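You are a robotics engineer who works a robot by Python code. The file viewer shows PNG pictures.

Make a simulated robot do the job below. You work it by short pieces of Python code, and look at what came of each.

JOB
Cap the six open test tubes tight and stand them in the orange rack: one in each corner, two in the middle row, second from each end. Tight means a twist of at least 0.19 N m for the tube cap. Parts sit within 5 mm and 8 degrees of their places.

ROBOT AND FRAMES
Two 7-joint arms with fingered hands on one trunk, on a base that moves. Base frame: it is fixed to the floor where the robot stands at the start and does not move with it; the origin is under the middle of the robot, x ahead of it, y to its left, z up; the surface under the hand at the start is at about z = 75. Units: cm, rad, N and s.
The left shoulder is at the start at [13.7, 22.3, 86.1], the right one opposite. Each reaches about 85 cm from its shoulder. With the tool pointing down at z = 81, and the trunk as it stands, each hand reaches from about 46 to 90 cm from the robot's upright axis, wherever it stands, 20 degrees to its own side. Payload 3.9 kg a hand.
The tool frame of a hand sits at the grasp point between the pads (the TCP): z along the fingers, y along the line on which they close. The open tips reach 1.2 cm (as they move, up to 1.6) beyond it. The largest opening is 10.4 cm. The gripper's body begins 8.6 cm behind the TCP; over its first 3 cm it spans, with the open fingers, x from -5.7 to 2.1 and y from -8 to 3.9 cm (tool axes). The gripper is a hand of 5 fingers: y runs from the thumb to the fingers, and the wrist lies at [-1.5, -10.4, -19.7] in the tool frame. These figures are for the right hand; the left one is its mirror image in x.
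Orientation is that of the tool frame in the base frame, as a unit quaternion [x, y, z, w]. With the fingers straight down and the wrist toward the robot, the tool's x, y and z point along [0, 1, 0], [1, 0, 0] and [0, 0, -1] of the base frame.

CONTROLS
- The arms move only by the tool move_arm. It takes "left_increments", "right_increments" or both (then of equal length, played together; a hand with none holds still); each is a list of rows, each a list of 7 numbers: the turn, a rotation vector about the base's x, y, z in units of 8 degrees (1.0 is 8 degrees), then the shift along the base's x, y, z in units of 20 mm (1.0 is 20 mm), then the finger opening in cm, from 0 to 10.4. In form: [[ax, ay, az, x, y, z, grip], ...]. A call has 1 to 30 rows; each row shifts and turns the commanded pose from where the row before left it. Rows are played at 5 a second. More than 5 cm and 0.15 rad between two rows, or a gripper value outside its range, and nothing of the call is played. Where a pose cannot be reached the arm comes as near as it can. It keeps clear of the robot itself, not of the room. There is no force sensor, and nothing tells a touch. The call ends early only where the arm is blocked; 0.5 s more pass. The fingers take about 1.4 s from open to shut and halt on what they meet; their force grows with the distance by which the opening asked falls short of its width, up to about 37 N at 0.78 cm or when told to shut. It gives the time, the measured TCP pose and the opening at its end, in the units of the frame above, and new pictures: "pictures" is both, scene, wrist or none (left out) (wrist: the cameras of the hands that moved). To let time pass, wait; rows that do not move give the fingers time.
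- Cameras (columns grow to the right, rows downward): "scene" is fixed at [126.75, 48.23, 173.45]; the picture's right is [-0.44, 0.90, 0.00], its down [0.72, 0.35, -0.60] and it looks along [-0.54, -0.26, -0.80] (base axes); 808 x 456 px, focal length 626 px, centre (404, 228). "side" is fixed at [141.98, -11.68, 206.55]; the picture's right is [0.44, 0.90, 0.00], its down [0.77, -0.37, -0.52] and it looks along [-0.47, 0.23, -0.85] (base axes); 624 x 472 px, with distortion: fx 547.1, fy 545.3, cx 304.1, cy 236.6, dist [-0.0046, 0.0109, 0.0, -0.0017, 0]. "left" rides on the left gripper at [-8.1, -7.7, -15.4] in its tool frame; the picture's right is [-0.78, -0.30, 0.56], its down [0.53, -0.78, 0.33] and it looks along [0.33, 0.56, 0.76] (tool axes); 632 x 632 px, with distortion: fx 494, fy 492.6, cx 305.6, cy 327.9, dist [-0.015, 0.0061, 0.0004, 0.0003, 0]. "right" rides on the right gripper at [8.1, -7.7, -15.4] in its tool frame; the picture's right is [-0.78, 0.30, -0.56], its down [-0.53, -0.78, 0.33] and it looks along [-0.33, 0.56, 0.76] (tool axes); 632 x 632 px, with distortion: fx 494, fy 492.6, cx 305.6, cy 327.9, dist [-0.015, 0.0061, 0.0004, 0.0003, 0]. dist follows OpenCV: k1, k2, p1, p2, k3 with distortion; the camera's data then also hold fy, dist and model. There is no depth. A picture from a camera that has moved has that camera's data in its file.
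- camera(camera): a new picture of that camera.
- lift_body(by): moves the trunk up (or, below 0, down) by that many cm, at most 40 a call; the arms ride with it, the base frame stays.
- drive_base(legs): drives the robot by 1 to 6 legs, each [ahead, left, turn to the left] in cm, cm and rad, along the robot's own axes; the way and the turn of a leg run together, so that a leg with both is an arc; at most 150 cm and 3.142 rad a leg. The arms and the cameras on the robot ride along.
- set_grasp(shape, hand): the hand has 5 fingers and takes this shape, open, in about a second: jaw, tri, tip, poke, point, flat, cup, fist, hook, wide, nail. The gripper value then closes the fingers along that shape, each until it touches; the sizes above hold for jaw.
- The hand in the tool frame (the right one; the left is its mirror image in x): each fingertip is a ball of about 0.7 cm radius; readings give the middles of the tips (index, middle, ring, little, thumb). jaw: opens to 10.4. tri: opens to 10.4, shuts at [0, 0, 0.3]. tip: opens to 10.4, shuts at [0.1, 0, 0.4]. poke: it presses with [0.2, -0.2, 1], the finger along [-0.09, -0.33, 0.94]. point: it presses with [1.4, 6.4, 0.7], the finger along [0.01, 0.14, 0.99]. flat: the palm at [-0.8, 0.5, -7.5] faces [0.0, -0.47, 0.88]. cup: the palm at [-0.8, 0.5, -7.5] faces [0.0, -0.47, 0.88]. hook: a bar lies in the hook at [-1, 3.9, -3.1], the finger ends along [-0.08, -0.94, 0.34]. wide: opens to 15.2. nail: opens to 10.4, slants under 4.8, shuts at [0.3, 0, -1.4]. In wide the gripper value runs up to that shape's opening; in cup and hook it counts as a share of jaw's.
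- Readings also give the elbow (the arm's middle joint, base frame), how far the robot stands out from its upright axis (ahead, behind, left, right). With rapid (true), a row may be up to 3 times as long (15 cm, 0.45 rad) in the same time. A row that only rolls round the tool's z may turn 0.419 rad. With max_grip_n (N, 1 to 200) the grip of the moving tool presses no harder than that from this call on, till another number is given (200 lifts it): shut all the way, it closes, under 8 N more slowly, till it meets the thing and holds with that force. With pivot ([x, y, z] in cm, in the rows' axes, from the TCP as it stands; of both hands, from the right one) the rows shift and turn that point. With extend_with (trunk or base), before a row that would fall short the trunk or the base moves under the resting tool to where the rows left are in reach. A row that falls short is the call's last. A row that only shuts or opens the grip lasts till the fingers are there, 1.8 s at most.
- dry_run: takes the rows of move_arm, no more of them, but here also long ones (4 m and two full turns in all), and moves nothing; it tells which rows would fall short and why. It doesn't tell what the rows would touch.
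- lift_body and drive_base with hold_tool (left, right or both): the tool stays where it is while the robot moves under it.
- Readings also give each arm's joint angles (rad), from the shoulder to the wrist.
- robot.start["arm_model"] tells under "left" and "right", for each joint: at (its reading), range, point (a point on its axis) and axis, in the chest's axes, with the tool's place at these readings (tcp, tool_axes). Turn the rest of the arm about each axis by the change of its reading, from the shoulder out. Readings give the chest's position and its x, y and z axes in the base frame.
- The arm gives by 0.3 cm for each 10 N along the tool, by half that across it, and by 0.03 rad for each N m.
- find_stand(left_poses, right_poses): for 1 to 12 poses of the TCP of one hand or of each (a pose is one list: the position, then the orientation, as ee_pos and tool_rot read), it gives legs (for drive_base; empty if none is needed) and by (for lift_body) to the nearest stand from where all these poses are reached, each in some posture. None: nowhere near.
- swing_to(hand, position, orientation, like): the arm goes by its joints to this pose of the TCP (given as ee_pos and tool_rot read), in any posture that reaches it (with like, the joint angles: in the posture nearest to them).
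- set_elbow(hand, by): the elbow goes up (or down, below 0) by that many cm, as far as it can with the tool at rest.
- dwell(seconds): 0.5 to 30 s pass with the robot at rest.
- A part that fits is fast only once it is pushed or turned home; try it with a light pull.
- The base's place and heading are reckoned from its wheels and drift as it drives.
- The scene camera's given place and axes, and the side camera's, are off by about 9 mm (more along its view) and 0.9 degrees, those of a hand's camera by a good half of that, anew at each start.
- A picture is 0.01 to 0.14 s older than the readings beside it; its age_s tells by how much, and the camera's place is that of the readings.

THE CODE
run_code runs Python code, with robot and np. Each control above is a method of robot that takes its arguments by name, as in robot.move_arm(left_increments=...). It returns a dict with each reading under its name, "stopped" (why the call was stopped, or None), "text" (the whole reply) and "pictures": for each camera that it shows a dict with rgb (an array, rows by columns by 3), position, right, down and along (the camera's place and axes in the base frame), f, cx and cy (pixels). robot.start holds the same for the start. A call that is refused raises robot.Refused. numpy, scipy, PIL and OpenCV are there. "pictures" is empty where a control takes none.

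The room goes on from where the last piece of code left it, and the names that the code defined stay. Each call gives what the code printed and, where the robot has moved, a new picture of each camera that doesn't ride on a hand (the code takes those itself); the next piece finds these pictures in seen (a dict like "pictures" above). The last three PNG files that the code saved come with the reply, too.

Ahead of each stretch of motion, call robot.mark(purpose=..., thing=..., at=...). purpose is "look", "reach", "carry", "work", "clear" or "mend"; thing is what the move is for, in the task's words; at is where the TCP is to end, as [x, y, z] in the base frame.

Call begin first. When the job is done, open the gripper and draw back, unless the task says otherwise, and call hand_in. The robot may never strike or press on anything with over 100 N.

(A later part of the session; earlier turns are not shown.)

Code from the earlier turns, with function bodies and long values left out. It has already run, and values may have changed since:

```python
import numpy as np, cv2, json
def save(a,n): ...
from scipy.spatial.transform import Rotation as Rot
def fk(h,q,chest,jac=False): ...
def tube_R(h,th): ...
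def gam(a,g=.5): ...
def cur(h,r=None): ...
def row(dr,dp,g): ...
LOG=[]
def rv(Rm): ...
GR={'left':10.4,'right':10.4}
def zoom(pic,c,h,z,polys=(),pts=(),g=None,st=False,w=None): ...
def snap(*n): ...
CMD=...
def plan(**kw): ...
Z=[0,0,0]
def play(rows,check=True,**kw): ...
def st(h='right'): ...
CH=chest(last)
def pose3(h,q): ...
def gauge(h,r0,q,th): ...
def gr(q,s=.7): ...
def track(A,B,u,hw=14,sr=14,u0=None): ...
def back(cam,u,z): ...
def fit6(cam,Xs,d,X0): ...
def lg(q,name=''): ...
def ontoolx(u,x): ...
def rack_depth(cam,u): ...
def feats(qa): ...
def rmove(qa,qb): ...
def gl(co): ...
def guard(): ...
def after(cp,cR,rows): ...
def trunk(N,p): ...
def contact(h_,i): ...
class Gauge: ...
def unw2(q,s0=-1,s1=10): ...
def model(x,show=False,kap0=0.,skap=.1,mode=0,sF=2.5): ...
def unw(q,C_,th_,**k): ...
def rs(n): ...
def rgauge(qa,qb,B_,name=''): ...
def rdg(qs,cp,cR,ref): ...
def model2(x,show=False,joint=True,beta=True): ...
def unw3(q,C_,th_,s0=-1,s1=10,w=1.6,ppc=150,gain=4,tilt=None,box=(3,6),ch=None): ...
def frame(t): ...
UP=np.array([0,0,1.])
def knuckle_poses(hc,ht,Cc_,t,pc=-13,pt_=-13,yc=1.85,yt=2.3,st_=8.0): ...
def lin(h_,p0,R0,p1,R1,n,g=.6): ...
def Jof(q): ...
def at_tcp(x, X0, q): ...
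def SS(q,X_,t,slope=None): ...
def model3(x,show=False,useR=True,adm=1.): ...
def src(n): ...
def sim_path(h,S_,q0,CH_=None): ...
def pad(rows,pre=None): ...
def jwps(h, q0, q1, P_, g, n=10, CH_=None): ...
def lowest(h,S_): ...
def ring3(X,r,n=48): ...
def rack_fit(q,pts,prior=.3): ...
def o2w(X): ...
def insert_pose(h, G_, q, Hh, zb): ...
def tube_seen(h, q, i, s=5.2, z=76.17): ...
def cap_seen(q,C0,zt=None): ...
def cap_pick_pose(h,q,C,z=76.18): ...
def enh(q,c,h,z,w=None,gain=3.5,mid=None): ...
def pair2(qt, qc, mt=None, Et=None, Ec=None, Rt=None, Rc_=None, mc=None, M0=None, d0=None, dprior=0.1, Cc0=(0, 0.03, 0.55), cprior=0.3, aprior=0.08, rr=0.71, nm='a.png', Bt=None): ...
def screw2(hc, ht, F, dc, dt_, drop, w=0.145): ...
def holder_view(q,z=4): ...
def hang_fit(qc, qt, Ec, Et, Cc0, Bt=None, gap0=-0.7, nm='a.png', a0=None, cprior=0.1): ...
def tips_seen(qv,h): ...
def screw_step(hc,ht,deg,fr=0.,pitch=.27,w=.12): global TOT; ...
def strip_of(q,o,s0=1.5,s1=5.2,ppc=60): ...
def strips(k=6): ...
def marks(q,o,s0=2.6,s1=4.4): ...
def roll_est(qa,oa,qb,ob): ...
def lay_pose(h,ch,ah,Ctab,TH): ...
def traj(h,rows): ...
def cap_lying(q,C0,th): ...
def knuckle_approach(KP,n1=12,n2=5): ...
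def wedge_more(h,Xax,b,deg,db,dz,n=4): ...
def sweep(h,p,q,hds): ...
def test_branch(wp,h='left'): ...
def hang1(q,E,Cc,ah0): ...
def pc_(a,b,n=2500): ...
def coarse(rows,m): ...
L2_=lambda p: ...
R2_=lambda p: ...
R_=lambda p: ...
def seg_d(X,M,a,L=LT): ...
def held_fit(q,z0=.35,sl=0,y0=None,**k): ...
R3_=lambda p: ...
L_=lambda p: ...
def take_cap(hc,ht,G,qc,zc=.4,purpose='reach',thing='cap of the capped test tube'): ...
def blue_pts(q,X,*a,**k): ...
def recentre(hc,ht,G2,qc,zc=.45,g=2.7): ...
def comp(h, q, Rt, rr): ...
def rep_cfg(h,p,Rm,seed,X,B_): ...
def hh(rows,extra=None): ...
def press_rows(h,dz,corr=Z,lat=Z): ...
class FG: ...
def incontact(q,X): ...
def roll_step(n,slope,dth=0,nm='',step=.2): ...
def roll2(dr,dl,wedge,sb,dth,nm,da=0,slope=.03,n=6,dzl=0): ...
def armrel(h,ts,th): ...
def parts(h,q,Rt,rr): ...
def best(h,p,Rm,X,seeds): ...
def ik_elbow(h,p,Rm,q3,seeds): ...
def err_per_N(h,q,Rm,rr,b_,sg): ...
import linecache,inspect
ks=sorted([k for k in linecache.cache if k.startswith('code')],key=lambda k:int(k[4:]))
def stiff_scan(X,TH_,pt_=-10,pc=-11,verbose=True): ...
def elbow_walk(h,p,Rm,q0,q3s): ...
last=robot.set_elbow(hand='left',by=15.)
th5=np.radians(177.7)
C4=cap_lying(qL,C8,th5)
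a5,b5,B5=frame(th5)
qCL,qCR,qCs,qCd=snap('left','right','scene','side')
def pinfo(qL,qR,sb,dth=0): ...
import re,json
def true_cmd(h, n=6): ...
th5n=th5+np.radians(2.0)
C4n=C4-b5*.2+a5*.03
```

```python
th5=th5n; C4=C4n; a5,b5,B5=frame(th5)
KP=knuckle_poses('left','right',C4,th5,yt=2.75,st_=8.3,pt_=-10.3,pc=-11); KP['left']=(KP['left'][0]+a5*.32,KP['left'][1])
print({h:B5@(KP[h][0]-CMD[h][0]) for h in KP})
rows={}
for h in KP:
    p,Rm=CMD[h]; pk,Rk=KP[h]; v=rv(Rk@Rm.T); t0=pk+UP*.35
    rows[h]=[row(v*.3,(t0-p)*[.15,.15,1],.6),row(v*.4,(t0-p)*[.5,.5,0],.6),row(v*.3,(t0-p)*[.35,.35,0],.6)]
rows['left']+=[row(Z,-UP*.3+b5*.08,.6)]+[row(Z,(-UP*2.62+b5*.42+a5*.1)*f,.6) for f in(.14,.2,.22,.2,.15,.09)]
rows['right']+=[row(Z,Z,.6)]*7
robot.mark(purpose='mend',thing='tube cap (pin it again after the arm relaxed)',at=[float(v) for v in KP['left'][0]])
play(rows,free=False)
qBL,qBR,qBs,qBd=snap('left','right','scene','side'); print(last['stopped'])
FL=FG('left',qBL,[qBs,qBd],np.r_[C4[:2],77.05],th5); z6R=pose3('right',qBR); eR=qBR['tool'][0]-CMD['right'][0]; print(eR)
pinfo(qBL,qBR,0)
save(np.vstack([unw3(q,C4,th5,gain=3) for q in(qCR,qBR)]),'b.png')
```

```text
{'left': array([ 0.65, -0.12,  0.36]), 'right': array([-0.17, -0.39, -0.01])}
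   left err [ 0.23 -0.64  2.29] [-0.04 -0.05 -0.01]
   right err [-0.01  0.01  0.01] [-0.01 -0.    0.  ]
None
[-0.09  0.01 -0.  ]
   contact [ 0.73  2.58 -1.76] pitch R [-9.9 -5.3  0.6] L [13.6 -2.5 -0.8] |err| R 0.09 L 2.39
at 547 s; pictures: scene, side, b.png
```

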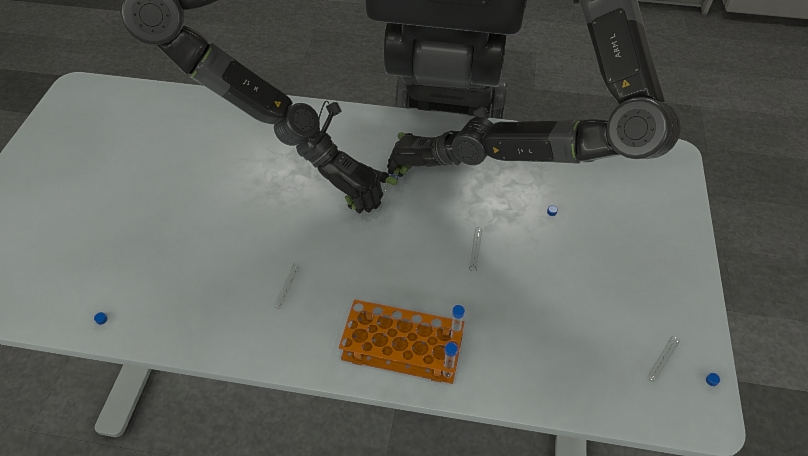

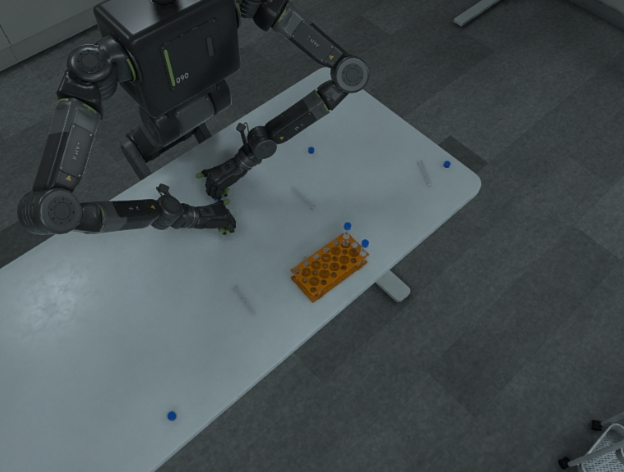

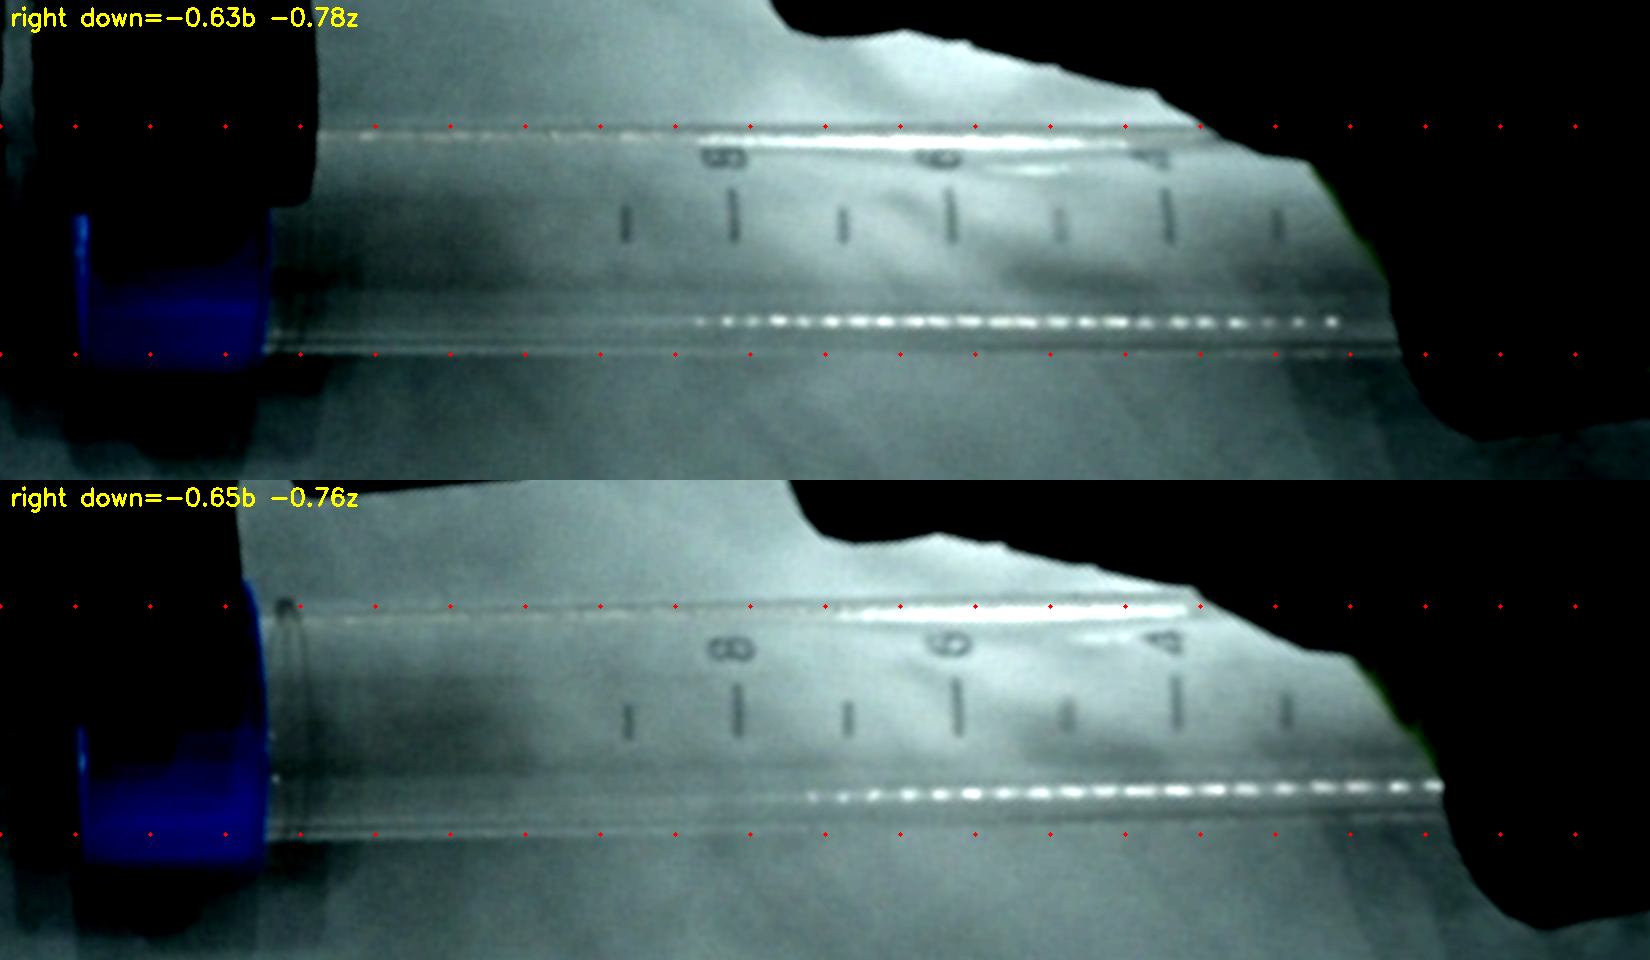

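```python
robot.mark(purpose='work',thing='tube cap (tighten by rolling the tube on the table)',at=[float(v) for v in KP['right'][0]+b5*1.4])
print(CMD['right'][0],KP['right'][0])
bb=frame(th5+np.radians(2))[1]
rows={'right':[row(Z,-UP*.35,.6)]+[row(Z,(-UP*2.18-b5*.28+a5*.15)*f,.6) for f in(.16,.24,.26,.22,.12)]+[row(Z,(bb+UP*.03)*.2,.6)]*7}
play(rows,free=False)
qL,qR,qs,qd=snap('left','right','scene','side'); FL(qL,[qs,qd],'rolled'); gauge('right',z6R,qR,th5); print(last['stopped']); QT=[qR]; QL=[qL]
pinfo(qL,qR,.5)
save(np.vstack([unw3(q,C4,th5,gain=3) for q in(qBR,qR)]),'b.png')
```

```text
[57.66  5.88 73.75] [57.66  5.88 73.4 ]
   right err [ 0.38 -0.92  2.14] [0.05 0.   0.01]
STOPPED stopped in row 8 (right hand): the arm was blocked; the commanded pose is now the measured one
rolled give mm [-0.8  0.8  1.9] | N by pose [1.6 4.9 8.2] by cameras [-0.8  3.5  1.6] 10 both [-2.3  3.7  3.5] twist 0.071 Nm
  right give mm (along, across, up) [-0.3  0.7  1.6] turn mrad [-6.6  5.  -1.4]
stopped in row 8 (right hand): the arm was blocked; the commanded pose is now the measured one
   contact [ 1.06  3.01 -1.84] pitch R [-13.1  -4.7   0.8] L [14.1 -3.2 -0.6] |err| R 0.09 L 2.54
at 549 s; pictures: scene, side, b.png
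```

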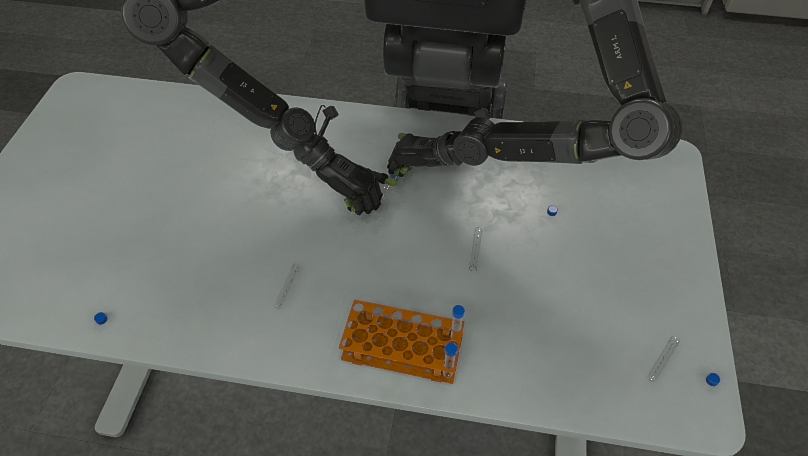

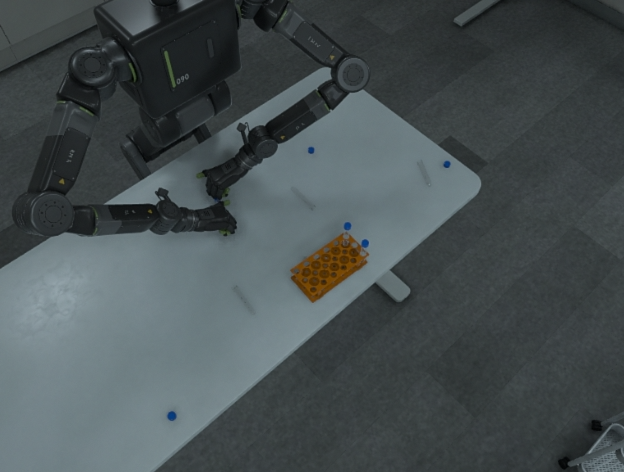

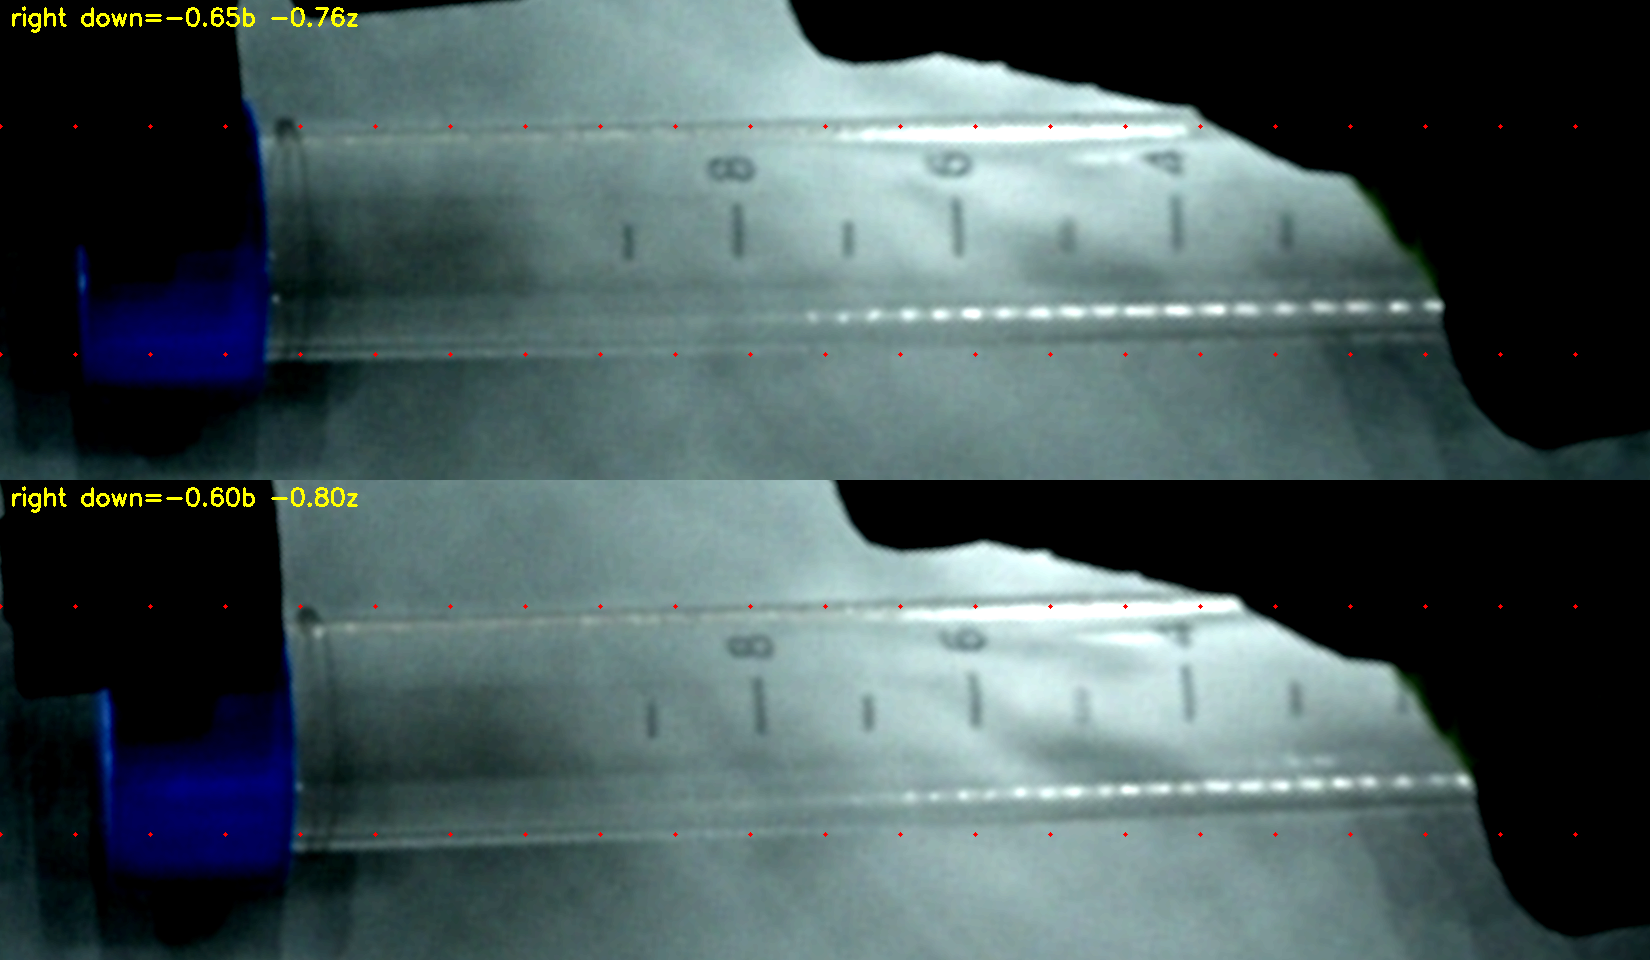

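```python
print([round(LOG[i]['time']-LOG[i-1]['time'],2) for i in range(len(LOG)-5,len(LOG))])
cmd_before=KP['right'][0]-UP*2.18-b5*.28+a5*.15
for h,q in(('left',qL),('right',qR)):
    p,Rm,P=true_cmd(h); T=np.array(last[h+'_fingertips']); Rm=q['tool'][1]; CMD[h]=((P-T@Rm.T).mean(0),Rm); print(h,CMD[h][0],q['tool'][0])
print('err at the stop',B5@(CMD['right'][0]-cmd_before))
for nm,i,h,ez in(('T3 press',128,'right',2.65),('T1 roll',183,'right',2.3),('T4 roll',238,'right',2.2),('here R',len(LOG)-1,'right',2.15),('here L',251,'left',2.38),('old L',236,'left',2.15)):
    s=LOG[i]; q=s[h+'_joint angles']; p,Rm=cur(h,s); rr=Rm@(np.array([.75,2.2,-2.82]) if h=='right' else np.array([2.8,1.85,-2.85]))
    C_=comp(h,q,Rm,rr); e=C_@UP; N=ez*10/e[2]; e=e*N; J=fk(h,q,CH,jac=True)[3]; dq=np.linalg.pinv(J*np.array([1,1,1,20,20,20])[:,None])@np.r_[e[:3]/10,e[3:]/1e3*20]
    Jm=J.copy(); Jm[:3]/=100; tq=Jm.T@np.r_[UP*N,np.cross(rr/100,UP*N)]
    print(nm,'N %.0f'%N,'dq',np.round(dq,3),'torque',np.round(tq,1))
```

```text
[1.8, 2.0, 2.5, 3.5, 2.0]
left [45.55  9.36 73.42] [45.46  9.44 73.72]
right [57.65  6.09 73.35] [57.9   6.11 73.47]
err at the stop [-0.14  0.49  2.13]
T3 press N 57 dq [ 0.04  0.02 -0.    0.05  0.02 -0.02  0.01] torque [23.4 -6.8 21.9 12.7  0.8 -9.1  1.1]
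T1 roll N 51 dq [ 0.03  0.02  0.01  0.04  0.01 -0.02  0.01] torque [20.8 -5.9 19.4 10.4  0.2 -6.8  0.9]
T4 roll N 44 dq [ 0.01 -0.    0.02  0.04  0.03  0.02  0.03] torque [ 18.3 -10.3   7.8  15.4   7.3  -1.2   0.8]
here R N 60 dq [ 0.02  0.04  0.02  0.04 -0.    0.04  0.01] torque [14.5 -3.7 15.7 17.2 -0.6  1.6  1. ]
here L N 58 dq [-0.02  0.05  0.06  0.07 -0.06 -0.03 -0.02] torque [ 9.4 -8.5 17.3 17.8 -1.   9.2 -0.6]
old L N 50 dq [ 0.    0.02  0.01  0.06 -0.02  0.03  0.02] torque [16.3 -8.7 14.7 16.3  3.2  4.9 -0.5]
at 549 s; pictures: scene, side
```

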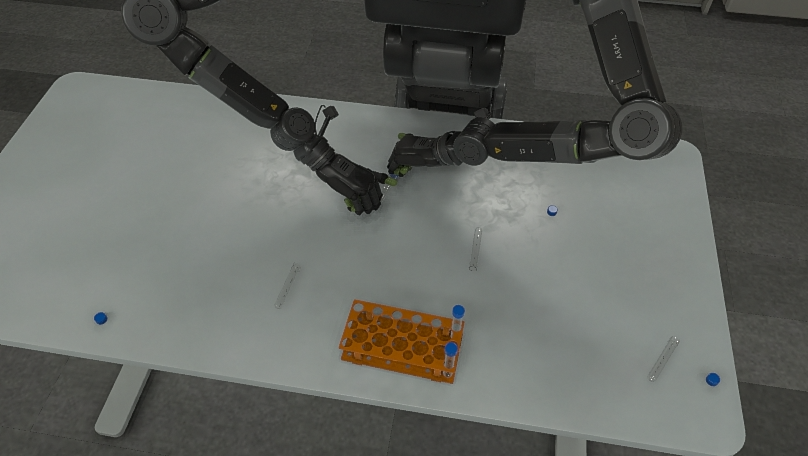

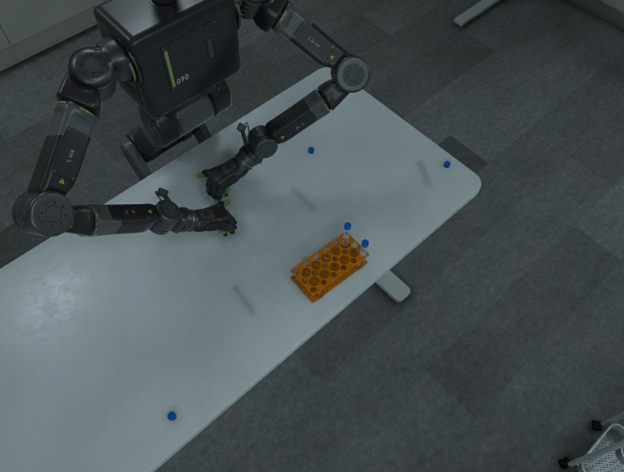

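```python
for i in range(36,100):
    r=LOG[i]; L=np.array(r['left_fingertips']); R_=np.array(r['right_fingertips'])
    print(i,round(r['time']),'R',r['right_shape'],r['right_grip_width'],R_[[0,1,4],1:].ravel().tolist(),'L',r['left_shape'],r['left_grip_width'],L[[0,1,4],1:].ravel().tolist(),'hd %.0f'%np.degrees(np.arctan2(*cur('left',r)[1][[1,0],1])))
```

```text
36 90 R tri 0.7 [1.21, 0.35, 0.99, 0.39, -1.48, 0.38] L tri 3.17 [2.35, 0.4, 2.39, 0.35, -2.53, 0.31] hd 60
37 91 R tri 0.71 [1.21, 0.35, 0.99, 0.39, -1.48, 0.38] L tri 3.13 [2.35, 0.4, 2.39, 0.35, -2.34, 0.31] hd 59
38 93 R tri 0.71 [1.21, 0.35, 0.99, 0.39, -1.48, 0.38] L tri 1.08 [1.29, 0.46, 1.2, 0.44, -1.38, 0.32] hd 59
39 96 R tri 4.03 [2.69, 0.43, 2.7, 0.27, -2.82, 0.23] L tri 1.07 [1.15, 0.42, 1.2, 0.44, -1.38, 0.32] hd 59
40 99 R hook 4.0 [3.35, -1.68, 3.7, -1.04, 4.76, -4.15] L tri 1.07 [1.15, 0.42, 1.2, 0.44, -1.38, 0.32] hd 60
41 100 R hook 2.27 [1.34, -3.08, 1.41, -2.58, 5.14, -4.29] L tri 1.07 [1.15, 0.42, 1.2, 0.44, -1.38, 0.32] hd 60
42 101 R hook 2.14 [1.22, -3.17, 1.35, -2.73, 4.89, -4.11] L tri 1.07 [1.15, 0.42, 1.2, 0.44, -1.38, 0.32] hd 60
43 102 R hook 0.79 [0.7, -4.07, 0.39, -4.49, 4.89, -4.11] L tri 1.08 [1.15, 0.42, 1.2, 0.44, -1.38, 0.32] hd 60
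44 104 R hook 0.2 [0.2, -4.72, 0.19, -5.42, 4.89, -4.11] L tri 1.07 [1.34, 0.33, 1.2, 0.44, -1.38, 0.32] hd 60
45 106 R hook 0.05 [0.04, -5.21, -0.02, -5.68, 4.89, -4.11] L tri 1.01 [1.34, 0.33, 1.27, 0.49, -1.31, 0.3] hd 48
46 107 R hook 0.0 [-0.11, -5.91, -0.06, -6.33, 4.89, -4.11] L tri 1.01 [1.34, 0.33, 1.27, 0.49, -1.5, 0.23] hd 36
47 109 R hook 0.0 [-0.17, -6.3, -0.24, -6.86, 4.89, -4.11] L tri 1.0 [1.28, 0.4, 1.17, 0.52, -1.5, 0.23] hd 24
48 110 R hook 0.0 [-0.15, -6.42, -0.31, -6.91, 4.89, -4.11] L tri 1.02 [1.28, 0.4, 1.19, 0.39, -1.45, 0.38] hd 24
49 111 R hook 0.0 [-0.25, -6.52, -0.31, -6.91, 4.89, -4.11] L tri 1.06 [1.28, 0.39, 1.19, 0.39, -1.34, 0.29] hd 24
50 113 R hook 0.0 [-0.25, -6.52, -0.31, -6.91, 4.89, -4.11] L tri 1.12 [1.28, 0.39, 1.12, 0.39, -1.34, 0.29] hd 24
51 114 R hook 0.0 [-0.25, -6.52, -0.31, -6.91, 4.89, -4.11] L tri 1.06 [1.24, 0.39, 1.12, 0.39, -1.38, 0.17] hd 24
52 116 R hook 0.0 [-0.25, -6.52, -0.31, -6.91, 4.89, -4.11] L tri 0.97 [1.24, 0.39, 1.16, 0.52, -1.35, 0.36] hd 23
53 116 R hook 0.0 [-0.25, -6.52, -0.31, -6.91, 4.89, -4.11] L tri 1.03 [1.24, 0.39, 1.07, 0.43, -1.35, 0.36] hd 23
54 117 R hook 0.0 [-0.25, -6.52, -0.32, -6.92, 4.89, -4.11] L tri 1.0 [1.24, 0.39, 1.19, 0.41, -1.49, 0.23] hd 23
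55 119 R hook 0.0 [-0.25, -6.52, -0.32, -6.92, 5.0, -4.23] L tri 1.01 [1.22, 0.41, 1.26, 0.42, -1.47, 0.25] hd 24
56 120 R hook 0.0 [-0.25, -6.52, -0.32, -6.92, 5.29, -4.26] L tri 1.05 [1.29, 0.36, 1.19, 0.4, -1.28, 0.31] hd 24
57 121 R hook 0.0 [-0.25, -6.52, -0.28, -6.86, 5.29, -4.26] L tri 0.94 [1.35, 0.47, 1.19, 0.37, -1.27, 0.23] hd 24
58 122 R hook 0.0 [-0.25, -6.52, -0.28, -6.86, 5.29, -4.26] L tri 0.93 [1.35, 0.47, 1.19, 0.37, -1.27, 0.23] hd 24
59 123 R hook 0.0 [-0.25, -6.52, -0.28, -6.86, 5.29, -4.26] L tri 0.94 [1.35, 0.47, 1.19, 0.37, -1.18, 0.28] hd 24
60 124 R hook 0.0 [-0.27, -6.38, -0.28, -6.86, 5.29, -4.26] L tri 0.96 [1.49, 0.39, 1.32, 0.4, -1.1, 0.24] hd 24
61 124 R hook 0.0 [-0.27, -6.38, -0.28, -6.86, 5.29, -4.26] L tri 0.95 [1.67, 0.54, 1.21, 0.38, -1.09, 0.2] hd 24
62 126 R hook 0.0 [-0.27, -6.38, -0.28, -6.86, 5.29, -4.26] L tri 1.04 [1.78, 0.5, 0.98, 0.41, -1.03, 0.18] hd 24
63 127 R hook 0.0 [-0.27, -6.38, -0.28, -6.86, 5.29, -4.26] L tri 0.69 [1.73, 0.56, 0.91, 0.42, -1.02, 0.31] hd 24
64 128 R hook 0.0 [-0.24, -6.56, -0.28, -6.86, 5.29, -4.26] L tri 0.59 [1.31, 0.42, 0.74, 0.45, -1.36, 0.32] hd 23
65 130 R hook 0.0 [-0.16, -6.51, -0.34, -6.9, 5.29, -4.26] L tri 2.62 [2.03, 0.38, 1.98, 0.36, -2.05, 0.25] hd 23
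66 131 R hook 0.0 [-0.16, -6.51, -0.34, -6.9, 5.29, -4.26] L tri 2.62 [2.03, 0.38, 1.98, 0.36, -2.05, 0.25] hd 24
67 132 R hook 0.0 [-0.16, -6.51, -0.34, -6.9, 5.29, -4.26] L tri 1.18 [1.23, 0.45, 1.36, 0.44, -1.56, 0.32] hd 24
68 134 R hook 0.0 [-0.16, -6.51, -0.34, -6.9, 5.29, -4.26] L tri 1.12 [1.23, 0.45, 1.36, 0.44, -1.56, 0.32] hd 24
69 134 R hook 0.0 [-0.16, -6.51, -0.32, -6.87, 5.29, -4.26] L tri 1.11 [1.23, 0.45, 1.36, 0.44, -1.56, 0.32] hd 24
70 136 R hook 0.0 [-0.16, -6.51, -0.32, -6.87, 5.29, -4.26] L tri 1.11 [1.23, 0.45, 1.36, 0.44, -1.56, 0.32] hd 24
71 137 R hook 0.0 [-0.16, -6.51, -0.32, -6.87, 5.29, -4.26] L tri 1.04 [1.08, 0.38, 1.11, 0.29, -1.45, 0.3] hd 24
72 138 R hook 1.71 [0.92, -3.54, 1.05, -3.2, 4.73, -4.08] L tri 1.02 [1.11, 0.61, 1.11, 0.29, -1.45, 0.3] hd 24
73 139 R hook 3.99 [3.28, -1.56, 3.69, -1.05, 4.94, -4.14] L tri 1.0 [1.12, 0.46, 1.22, 0.38, -1.45, 0.3] hd 24
74 143 R hook 3.97 [3.28, -1.56, 3.69, -1.05, 4.99, -4.18] L tri 0.93 [1.2, 0.52, 1.01, 0.44, -1.45, 0.3] hd 24
75 146 R tri 3.03 [1.77, 0.29, 1.91, 0.35, -1.86, 0.19] L tri 0.84 [0.98, 0.47, 1.05, 0.45, -1.53, 0.3] hd 24
76 148 R tri 0.9 [0.6, 0.39, 0.6, 0.28, -1.85, 0.32] L tri 0.93 [1.07, 0.41, 1.25, 0.43, -1.57, 0.34] hd 24
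77 150 R tri 0.16 [0.12, 0.41, -0.33, 0.16, -0.96, 0.13] L tri 0.96 [1.07, 0.41, 1.25, 0.43, -1.52, 0.3] hd 24
78 152 R tri 4.61 [3.02, 0.4, 3.06, 0.4, -3.13, 0.28] L tri 0.99 [1.09, 0.47, 1.06, 0.3, -1.47, 0.26] hd 24
79 153 R tri 4.6 [3.02, 0.4, 3.06, 0.4, -3.13, 0.28] L tri 0.98 [1.09, 0.47, 1.06, 0.3, -1.5, 0.24] hd 24
80 157 R hook 3.97 [3.33, -1.67, 3.76, -1.09, 4.81, -4.22] L tri 0.99 [1.09, 0.47, 1.22, 0.35, -1.39, 0.33] hd 24
81 159 R hook 0.57 [0.48, -4.31, 0.3, -4.63, 4.89, -4.17] L tri 1.03 [1.09, 0.47, 1.03, 0.38, -1.35, 0.32] hd 24
82 163 R hook 0.0 [-0.17, -6.52, -0.34, -6.92, 4.86, -4.31] L tri 0.99 [1.16, 0.39, 1.06, 0.28, -1.42, 0.32] hd 24
83 164 R hook 0.0 [-0.17, -6.52, -0.34, -6.92, 4.9, -4.24] L tri 0.95 [1.16, 0.39, 1.13, 0.35, -1.42, 0.32] hd 24
84 166 R hook 0.0 [-0.17, -6.52, -0.34, -6.92, 4.9, -4.24] L tri 0.96 [1.16, 0.39, 1.1, 0.43, -1.42, 0.27] hd 24
85 167 R hook 0.0 [-0.17, -6.52, -0.34, -6.92, 4.96, -4.21] L tri 0.96 [1.05, 0.57, 1.25, 0.43, -1.41, 0.38] hd 24
86 168 R hook 3.97 [3.32, -1.58, 3.58, -1.12, 4.99, -4.2] L tri 0.94 [0.9, 0.39, 1.26, 0.49, -1.42, 0.22] hd 24
87 170 R hook 3.97 [3.32, -1.58, 3.64, -1.1, 4.99, -4.2] L tri 0.94 [1.06, 0.47, 1.06, 0.41, -1.55, 0.24] hd 24
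88 173 R tri 3.33 [1.88, 0.27, 2.07, 0.25, -2.13, 0.17] L tri 0.96 [1.06, 0.47, 1.21, 0.4, -1.49, 0.3] hd 24
89 175 R tri 0.95 [0.96, 0.38, 1.04, 0.43, -1.55, 0.38] L tri 0.95 [1.06, 0.47, 1.24, 0.36, -1.54, 0.29] hd 24
90 177 R tri 0.79 [1.01, 0.45, 0.86, 0.36, -1.55, 0.38] L tri 0.95 [1.06, 0.47, 1.24, 0.36, -1.54, 0.29] hd 24
91 178 R tri 0.87 [0.87, 0.48, 0.9, 0.39, -1.55, 0.38] L tri 3.36 [2.4, 0.44, 2.36, 0.38, -2.5, 0.29] hd 24
92 180 R tri 0.7 [0.87, 0.48, 1.09, 0.41, -1.55, 0.38] L tri 3.36 [2.4, 0.44, 2.36, 0.38, -2.5, 0.29] hd 24
93 180 R tri 0.82 [0.9, 0.41, 1.09, 0.41, -1.61, 0.38] L tri 3.36 [2.4, 0.44, 2.36, 0.38, -2.5, 0.29] hd 24
94 185 R tri 0.93 [0.94, 0.5, 1.09, 0.41, -1.61, 0.38] L tri 3.36 [2.4, 0.44, 2.36, 0.38, -2.5, 0.29] hd -110
95 186 R tri 0.97 [0.94, 0.5, 1.09, 0.41, -1.61, 0.38] L tri 3.36 [2.4, 0.44, 2.36, 0.38, -2.5, 0.29] hd -110
96 188 R tri 3.36 [2.35, 0.42, 2.45, 0.36, -2.55, 0.3] L tri 3.36 [2.4, 0.44, 2.36, 0.38, -2.5, 0.29] hd -110
97 189 R tri 3.36 [2.35, 0.42, 2.45, 0.36, -2.55, 0.3] L tri 3.36 [2.4, 0.44, 2.36, 0.38, -2.5, 0.29] hd -110
98 194 R hook 1.46 [0.62, -4.11, 0.69, -3.68, 5.32, -4.4] L hook 1.5 [0.68, -4.07, 0.71, -3.7, 5.29, -4.39] hd -109
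99 196 R hook 0.25 [0.26, -5.2, 0.08, -4.98, 4.79, -4.13] L hook 0.26 [0.22, -5.25, 0.28, -4.88, 5.03, -4.14] hd -109
at 549 s; pictures: none, as the robot has not moved
```

```python
th5n=th5+np.radians(2.2); C4n=C4-b5*.15-a5*.12
save(unw3(qR,C4n,th5n,gain=3),'b.png')
print(cap_lying(qR,C4n,th5n),C4n)
```

```text
[48.61  8.   76.1 ] [48.46  8.02 76.09]
at 549 s; pictures: b.png
```

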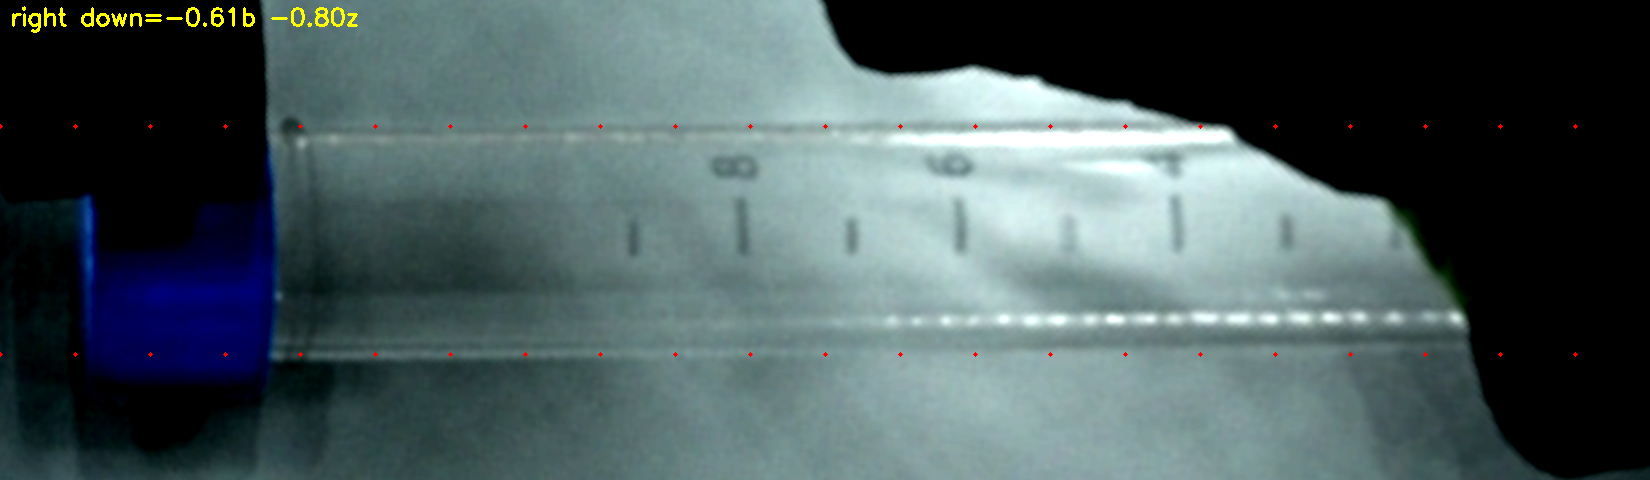

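```python
th5=th5n; C4=np.array([48.52,8.02,76.09]); a5,b5,B5=frame(th5)
KP=knuckle_poses('left','right',C4,th5,yc=2.35,yt=2.75,st_=8.3,pt_=-10.3,pc=-11); KP['left']=(KP['left'][0]+a5*.25,KP['left'][1])
p,Rm=CMD['left']; pk,Rk=KP['left']; v=rv(Rk@Rm.T); t0=pk+UP*.35; print(B5@(t0-p))
rl=[row(v*.3,(t0-p)*[.1,.1,1],.6),row(v*.4,(t0-p)*[.5,.5,0],.6),row(v*.3,(t0-p)*[.4,.4,0],.6),row(Z,-UP*.3+b5*.08,.6)]+[row(Z,(-UP*2.5+b5*.42+a5*.1)*f,.6) for f in(.14,.2,.22,.2,.15,.09)]
p,Rm=CMD['right']; Rg=tube_R('right',th5); pu=np.r_[(C4-a5*9.8)[:2],79.3]
rr,S=plan(v=1.1,smooth=1,right=[(p+UP*2,Rm,.6),(pu,Rg,.6)])
rows=pad({'left':rl,**rr}); print(len(rr['right']),hh(rows))
robot.mark(purpose='mend',thing='third test tube (pin the cap again; change to the rubber pads for the tube)',at=[float(v) for v in pu])
play(rows,free=False); print(last['stopped'])
last=robot.set_grasp(shape='tri',hand='right'); GR['right']=10.4
qBL,qBR,qBs,qBd=snap('left','right','scene','side')
FL=FG('left',qBL,[qBs,qBd],np.r_[C4[:2],77.05],th5); print(qBL['tool'][0]-CMD['left'][0],qBR['tool'][0]-CMD['right'][0])
save(unw3(qBR,C4,th5,gain=3),'b.png'); save(gam(qBR['rgb'],.7),'a.png')
```

```text
[0.12 0.4  0.67]
7 [4.2 4.1 4.2 4.5 4.8 5.1 5.2 5.4 5.6 5.7 5.7]
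   left err [ 0.07 -0.5   2.2 ] [-0.04 -0.03 -0.01]
   right err [0.1  0.17 0.02] [-0.01 -0.   -0.  ]
None
[ 0.06 -0.41  2.23] [0.06 0.18 0.02]
at 552 s; pictures: scene, side, b.png, a.png
```

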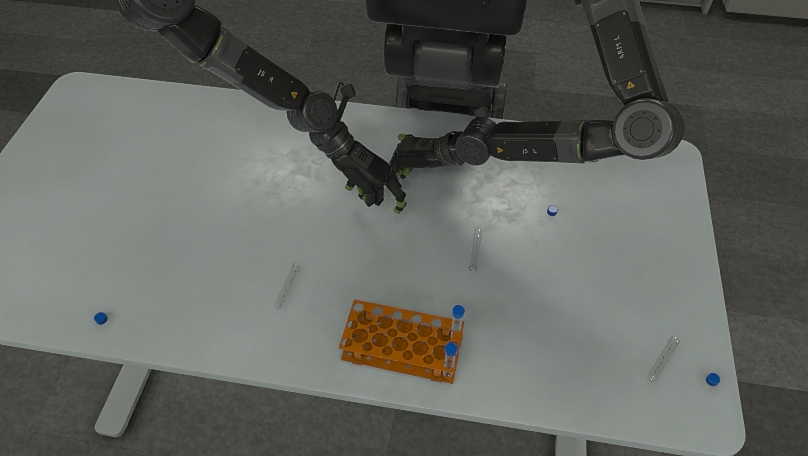

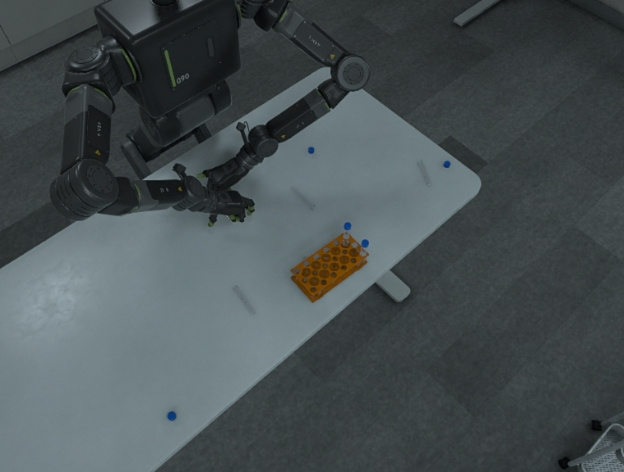

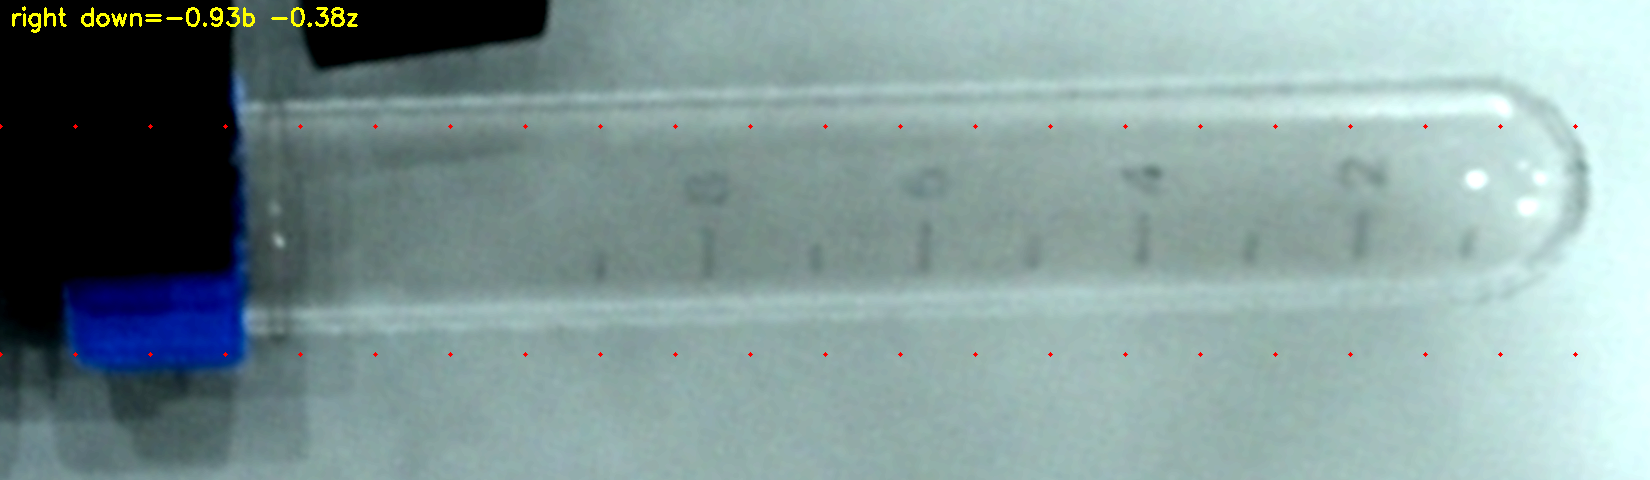

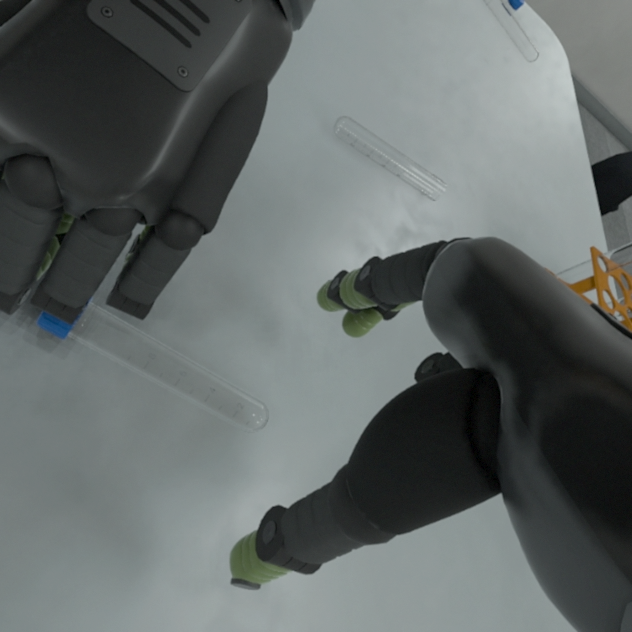

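```python
CMD['right']=qBR['tool']
Rg=tube_R('right',th5+np.radians(.6)); pg=np.r_[(C4-a5*7.1+b5*.25)[:2],76.27]+Rg[:,1]*.05
rows,S=plan(v=1.0,smooth=.8,right=[(pg+UP*2.2,Rg,3.2),(pg,Rg,3.2)]); rows['right']=[r[:6]+[3.2] for r in rows['right']]; print(len(rows['right']),hh(rows))
robot.mark(purpose='reach',thing='third test tube (hold its end while the cap is rolled tight)',at=[float(v) for v in pg])
play(rows,free=False); q1=snap('right')
play({'right':[row(Z,Z,0)]},free=False,max_grip_n=13); last=robot.dwell(seconds=.5); st('right')
qL,qR,qs,qd=snap('left','right','scene','side'); FL(qL,[qs,qd],'pinched'); z6R=pose3('right',qR); QT=[qR]
print(last['left_grip_width'],qL['tool'][0]-CMD['left'][0])
save(np.vstack([unw3(q,C4,th5,gain=3) for q in(q1,qR)]),'b.png'); save(np.hstack([zoom(q,(250,410),130,3,g=.7) for q in(q1,qR)]),'a.png')
```

```text
6 [5.8 5.3 4.3 3.4 2.7 2.7 2.7]
   right err [ 0.03 -0.2  -0.17] [-0. -0. -0.]
   right err [ 0.01 -0.19 -0.14] [-0. -0. -0.]
   right w 1.1 I [0.91, 1.1, 0.37] M [-0.95, 1.1, 0.24] T [-0.05, -1.39, 0.27]
pinched give mm [ 0.4 -0.2 -1.5] | N by pose [ 1.5 -0.2 -2.3] by cameras [ 2.  -0.4 -1.1] 10 both [ 2.3 -0.4 -1.6] twist -0.007 Nm
0.25 [ 0.05 -0.42  2.23]
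at 556 s; pictures: scene, side, b.png, a.png
```

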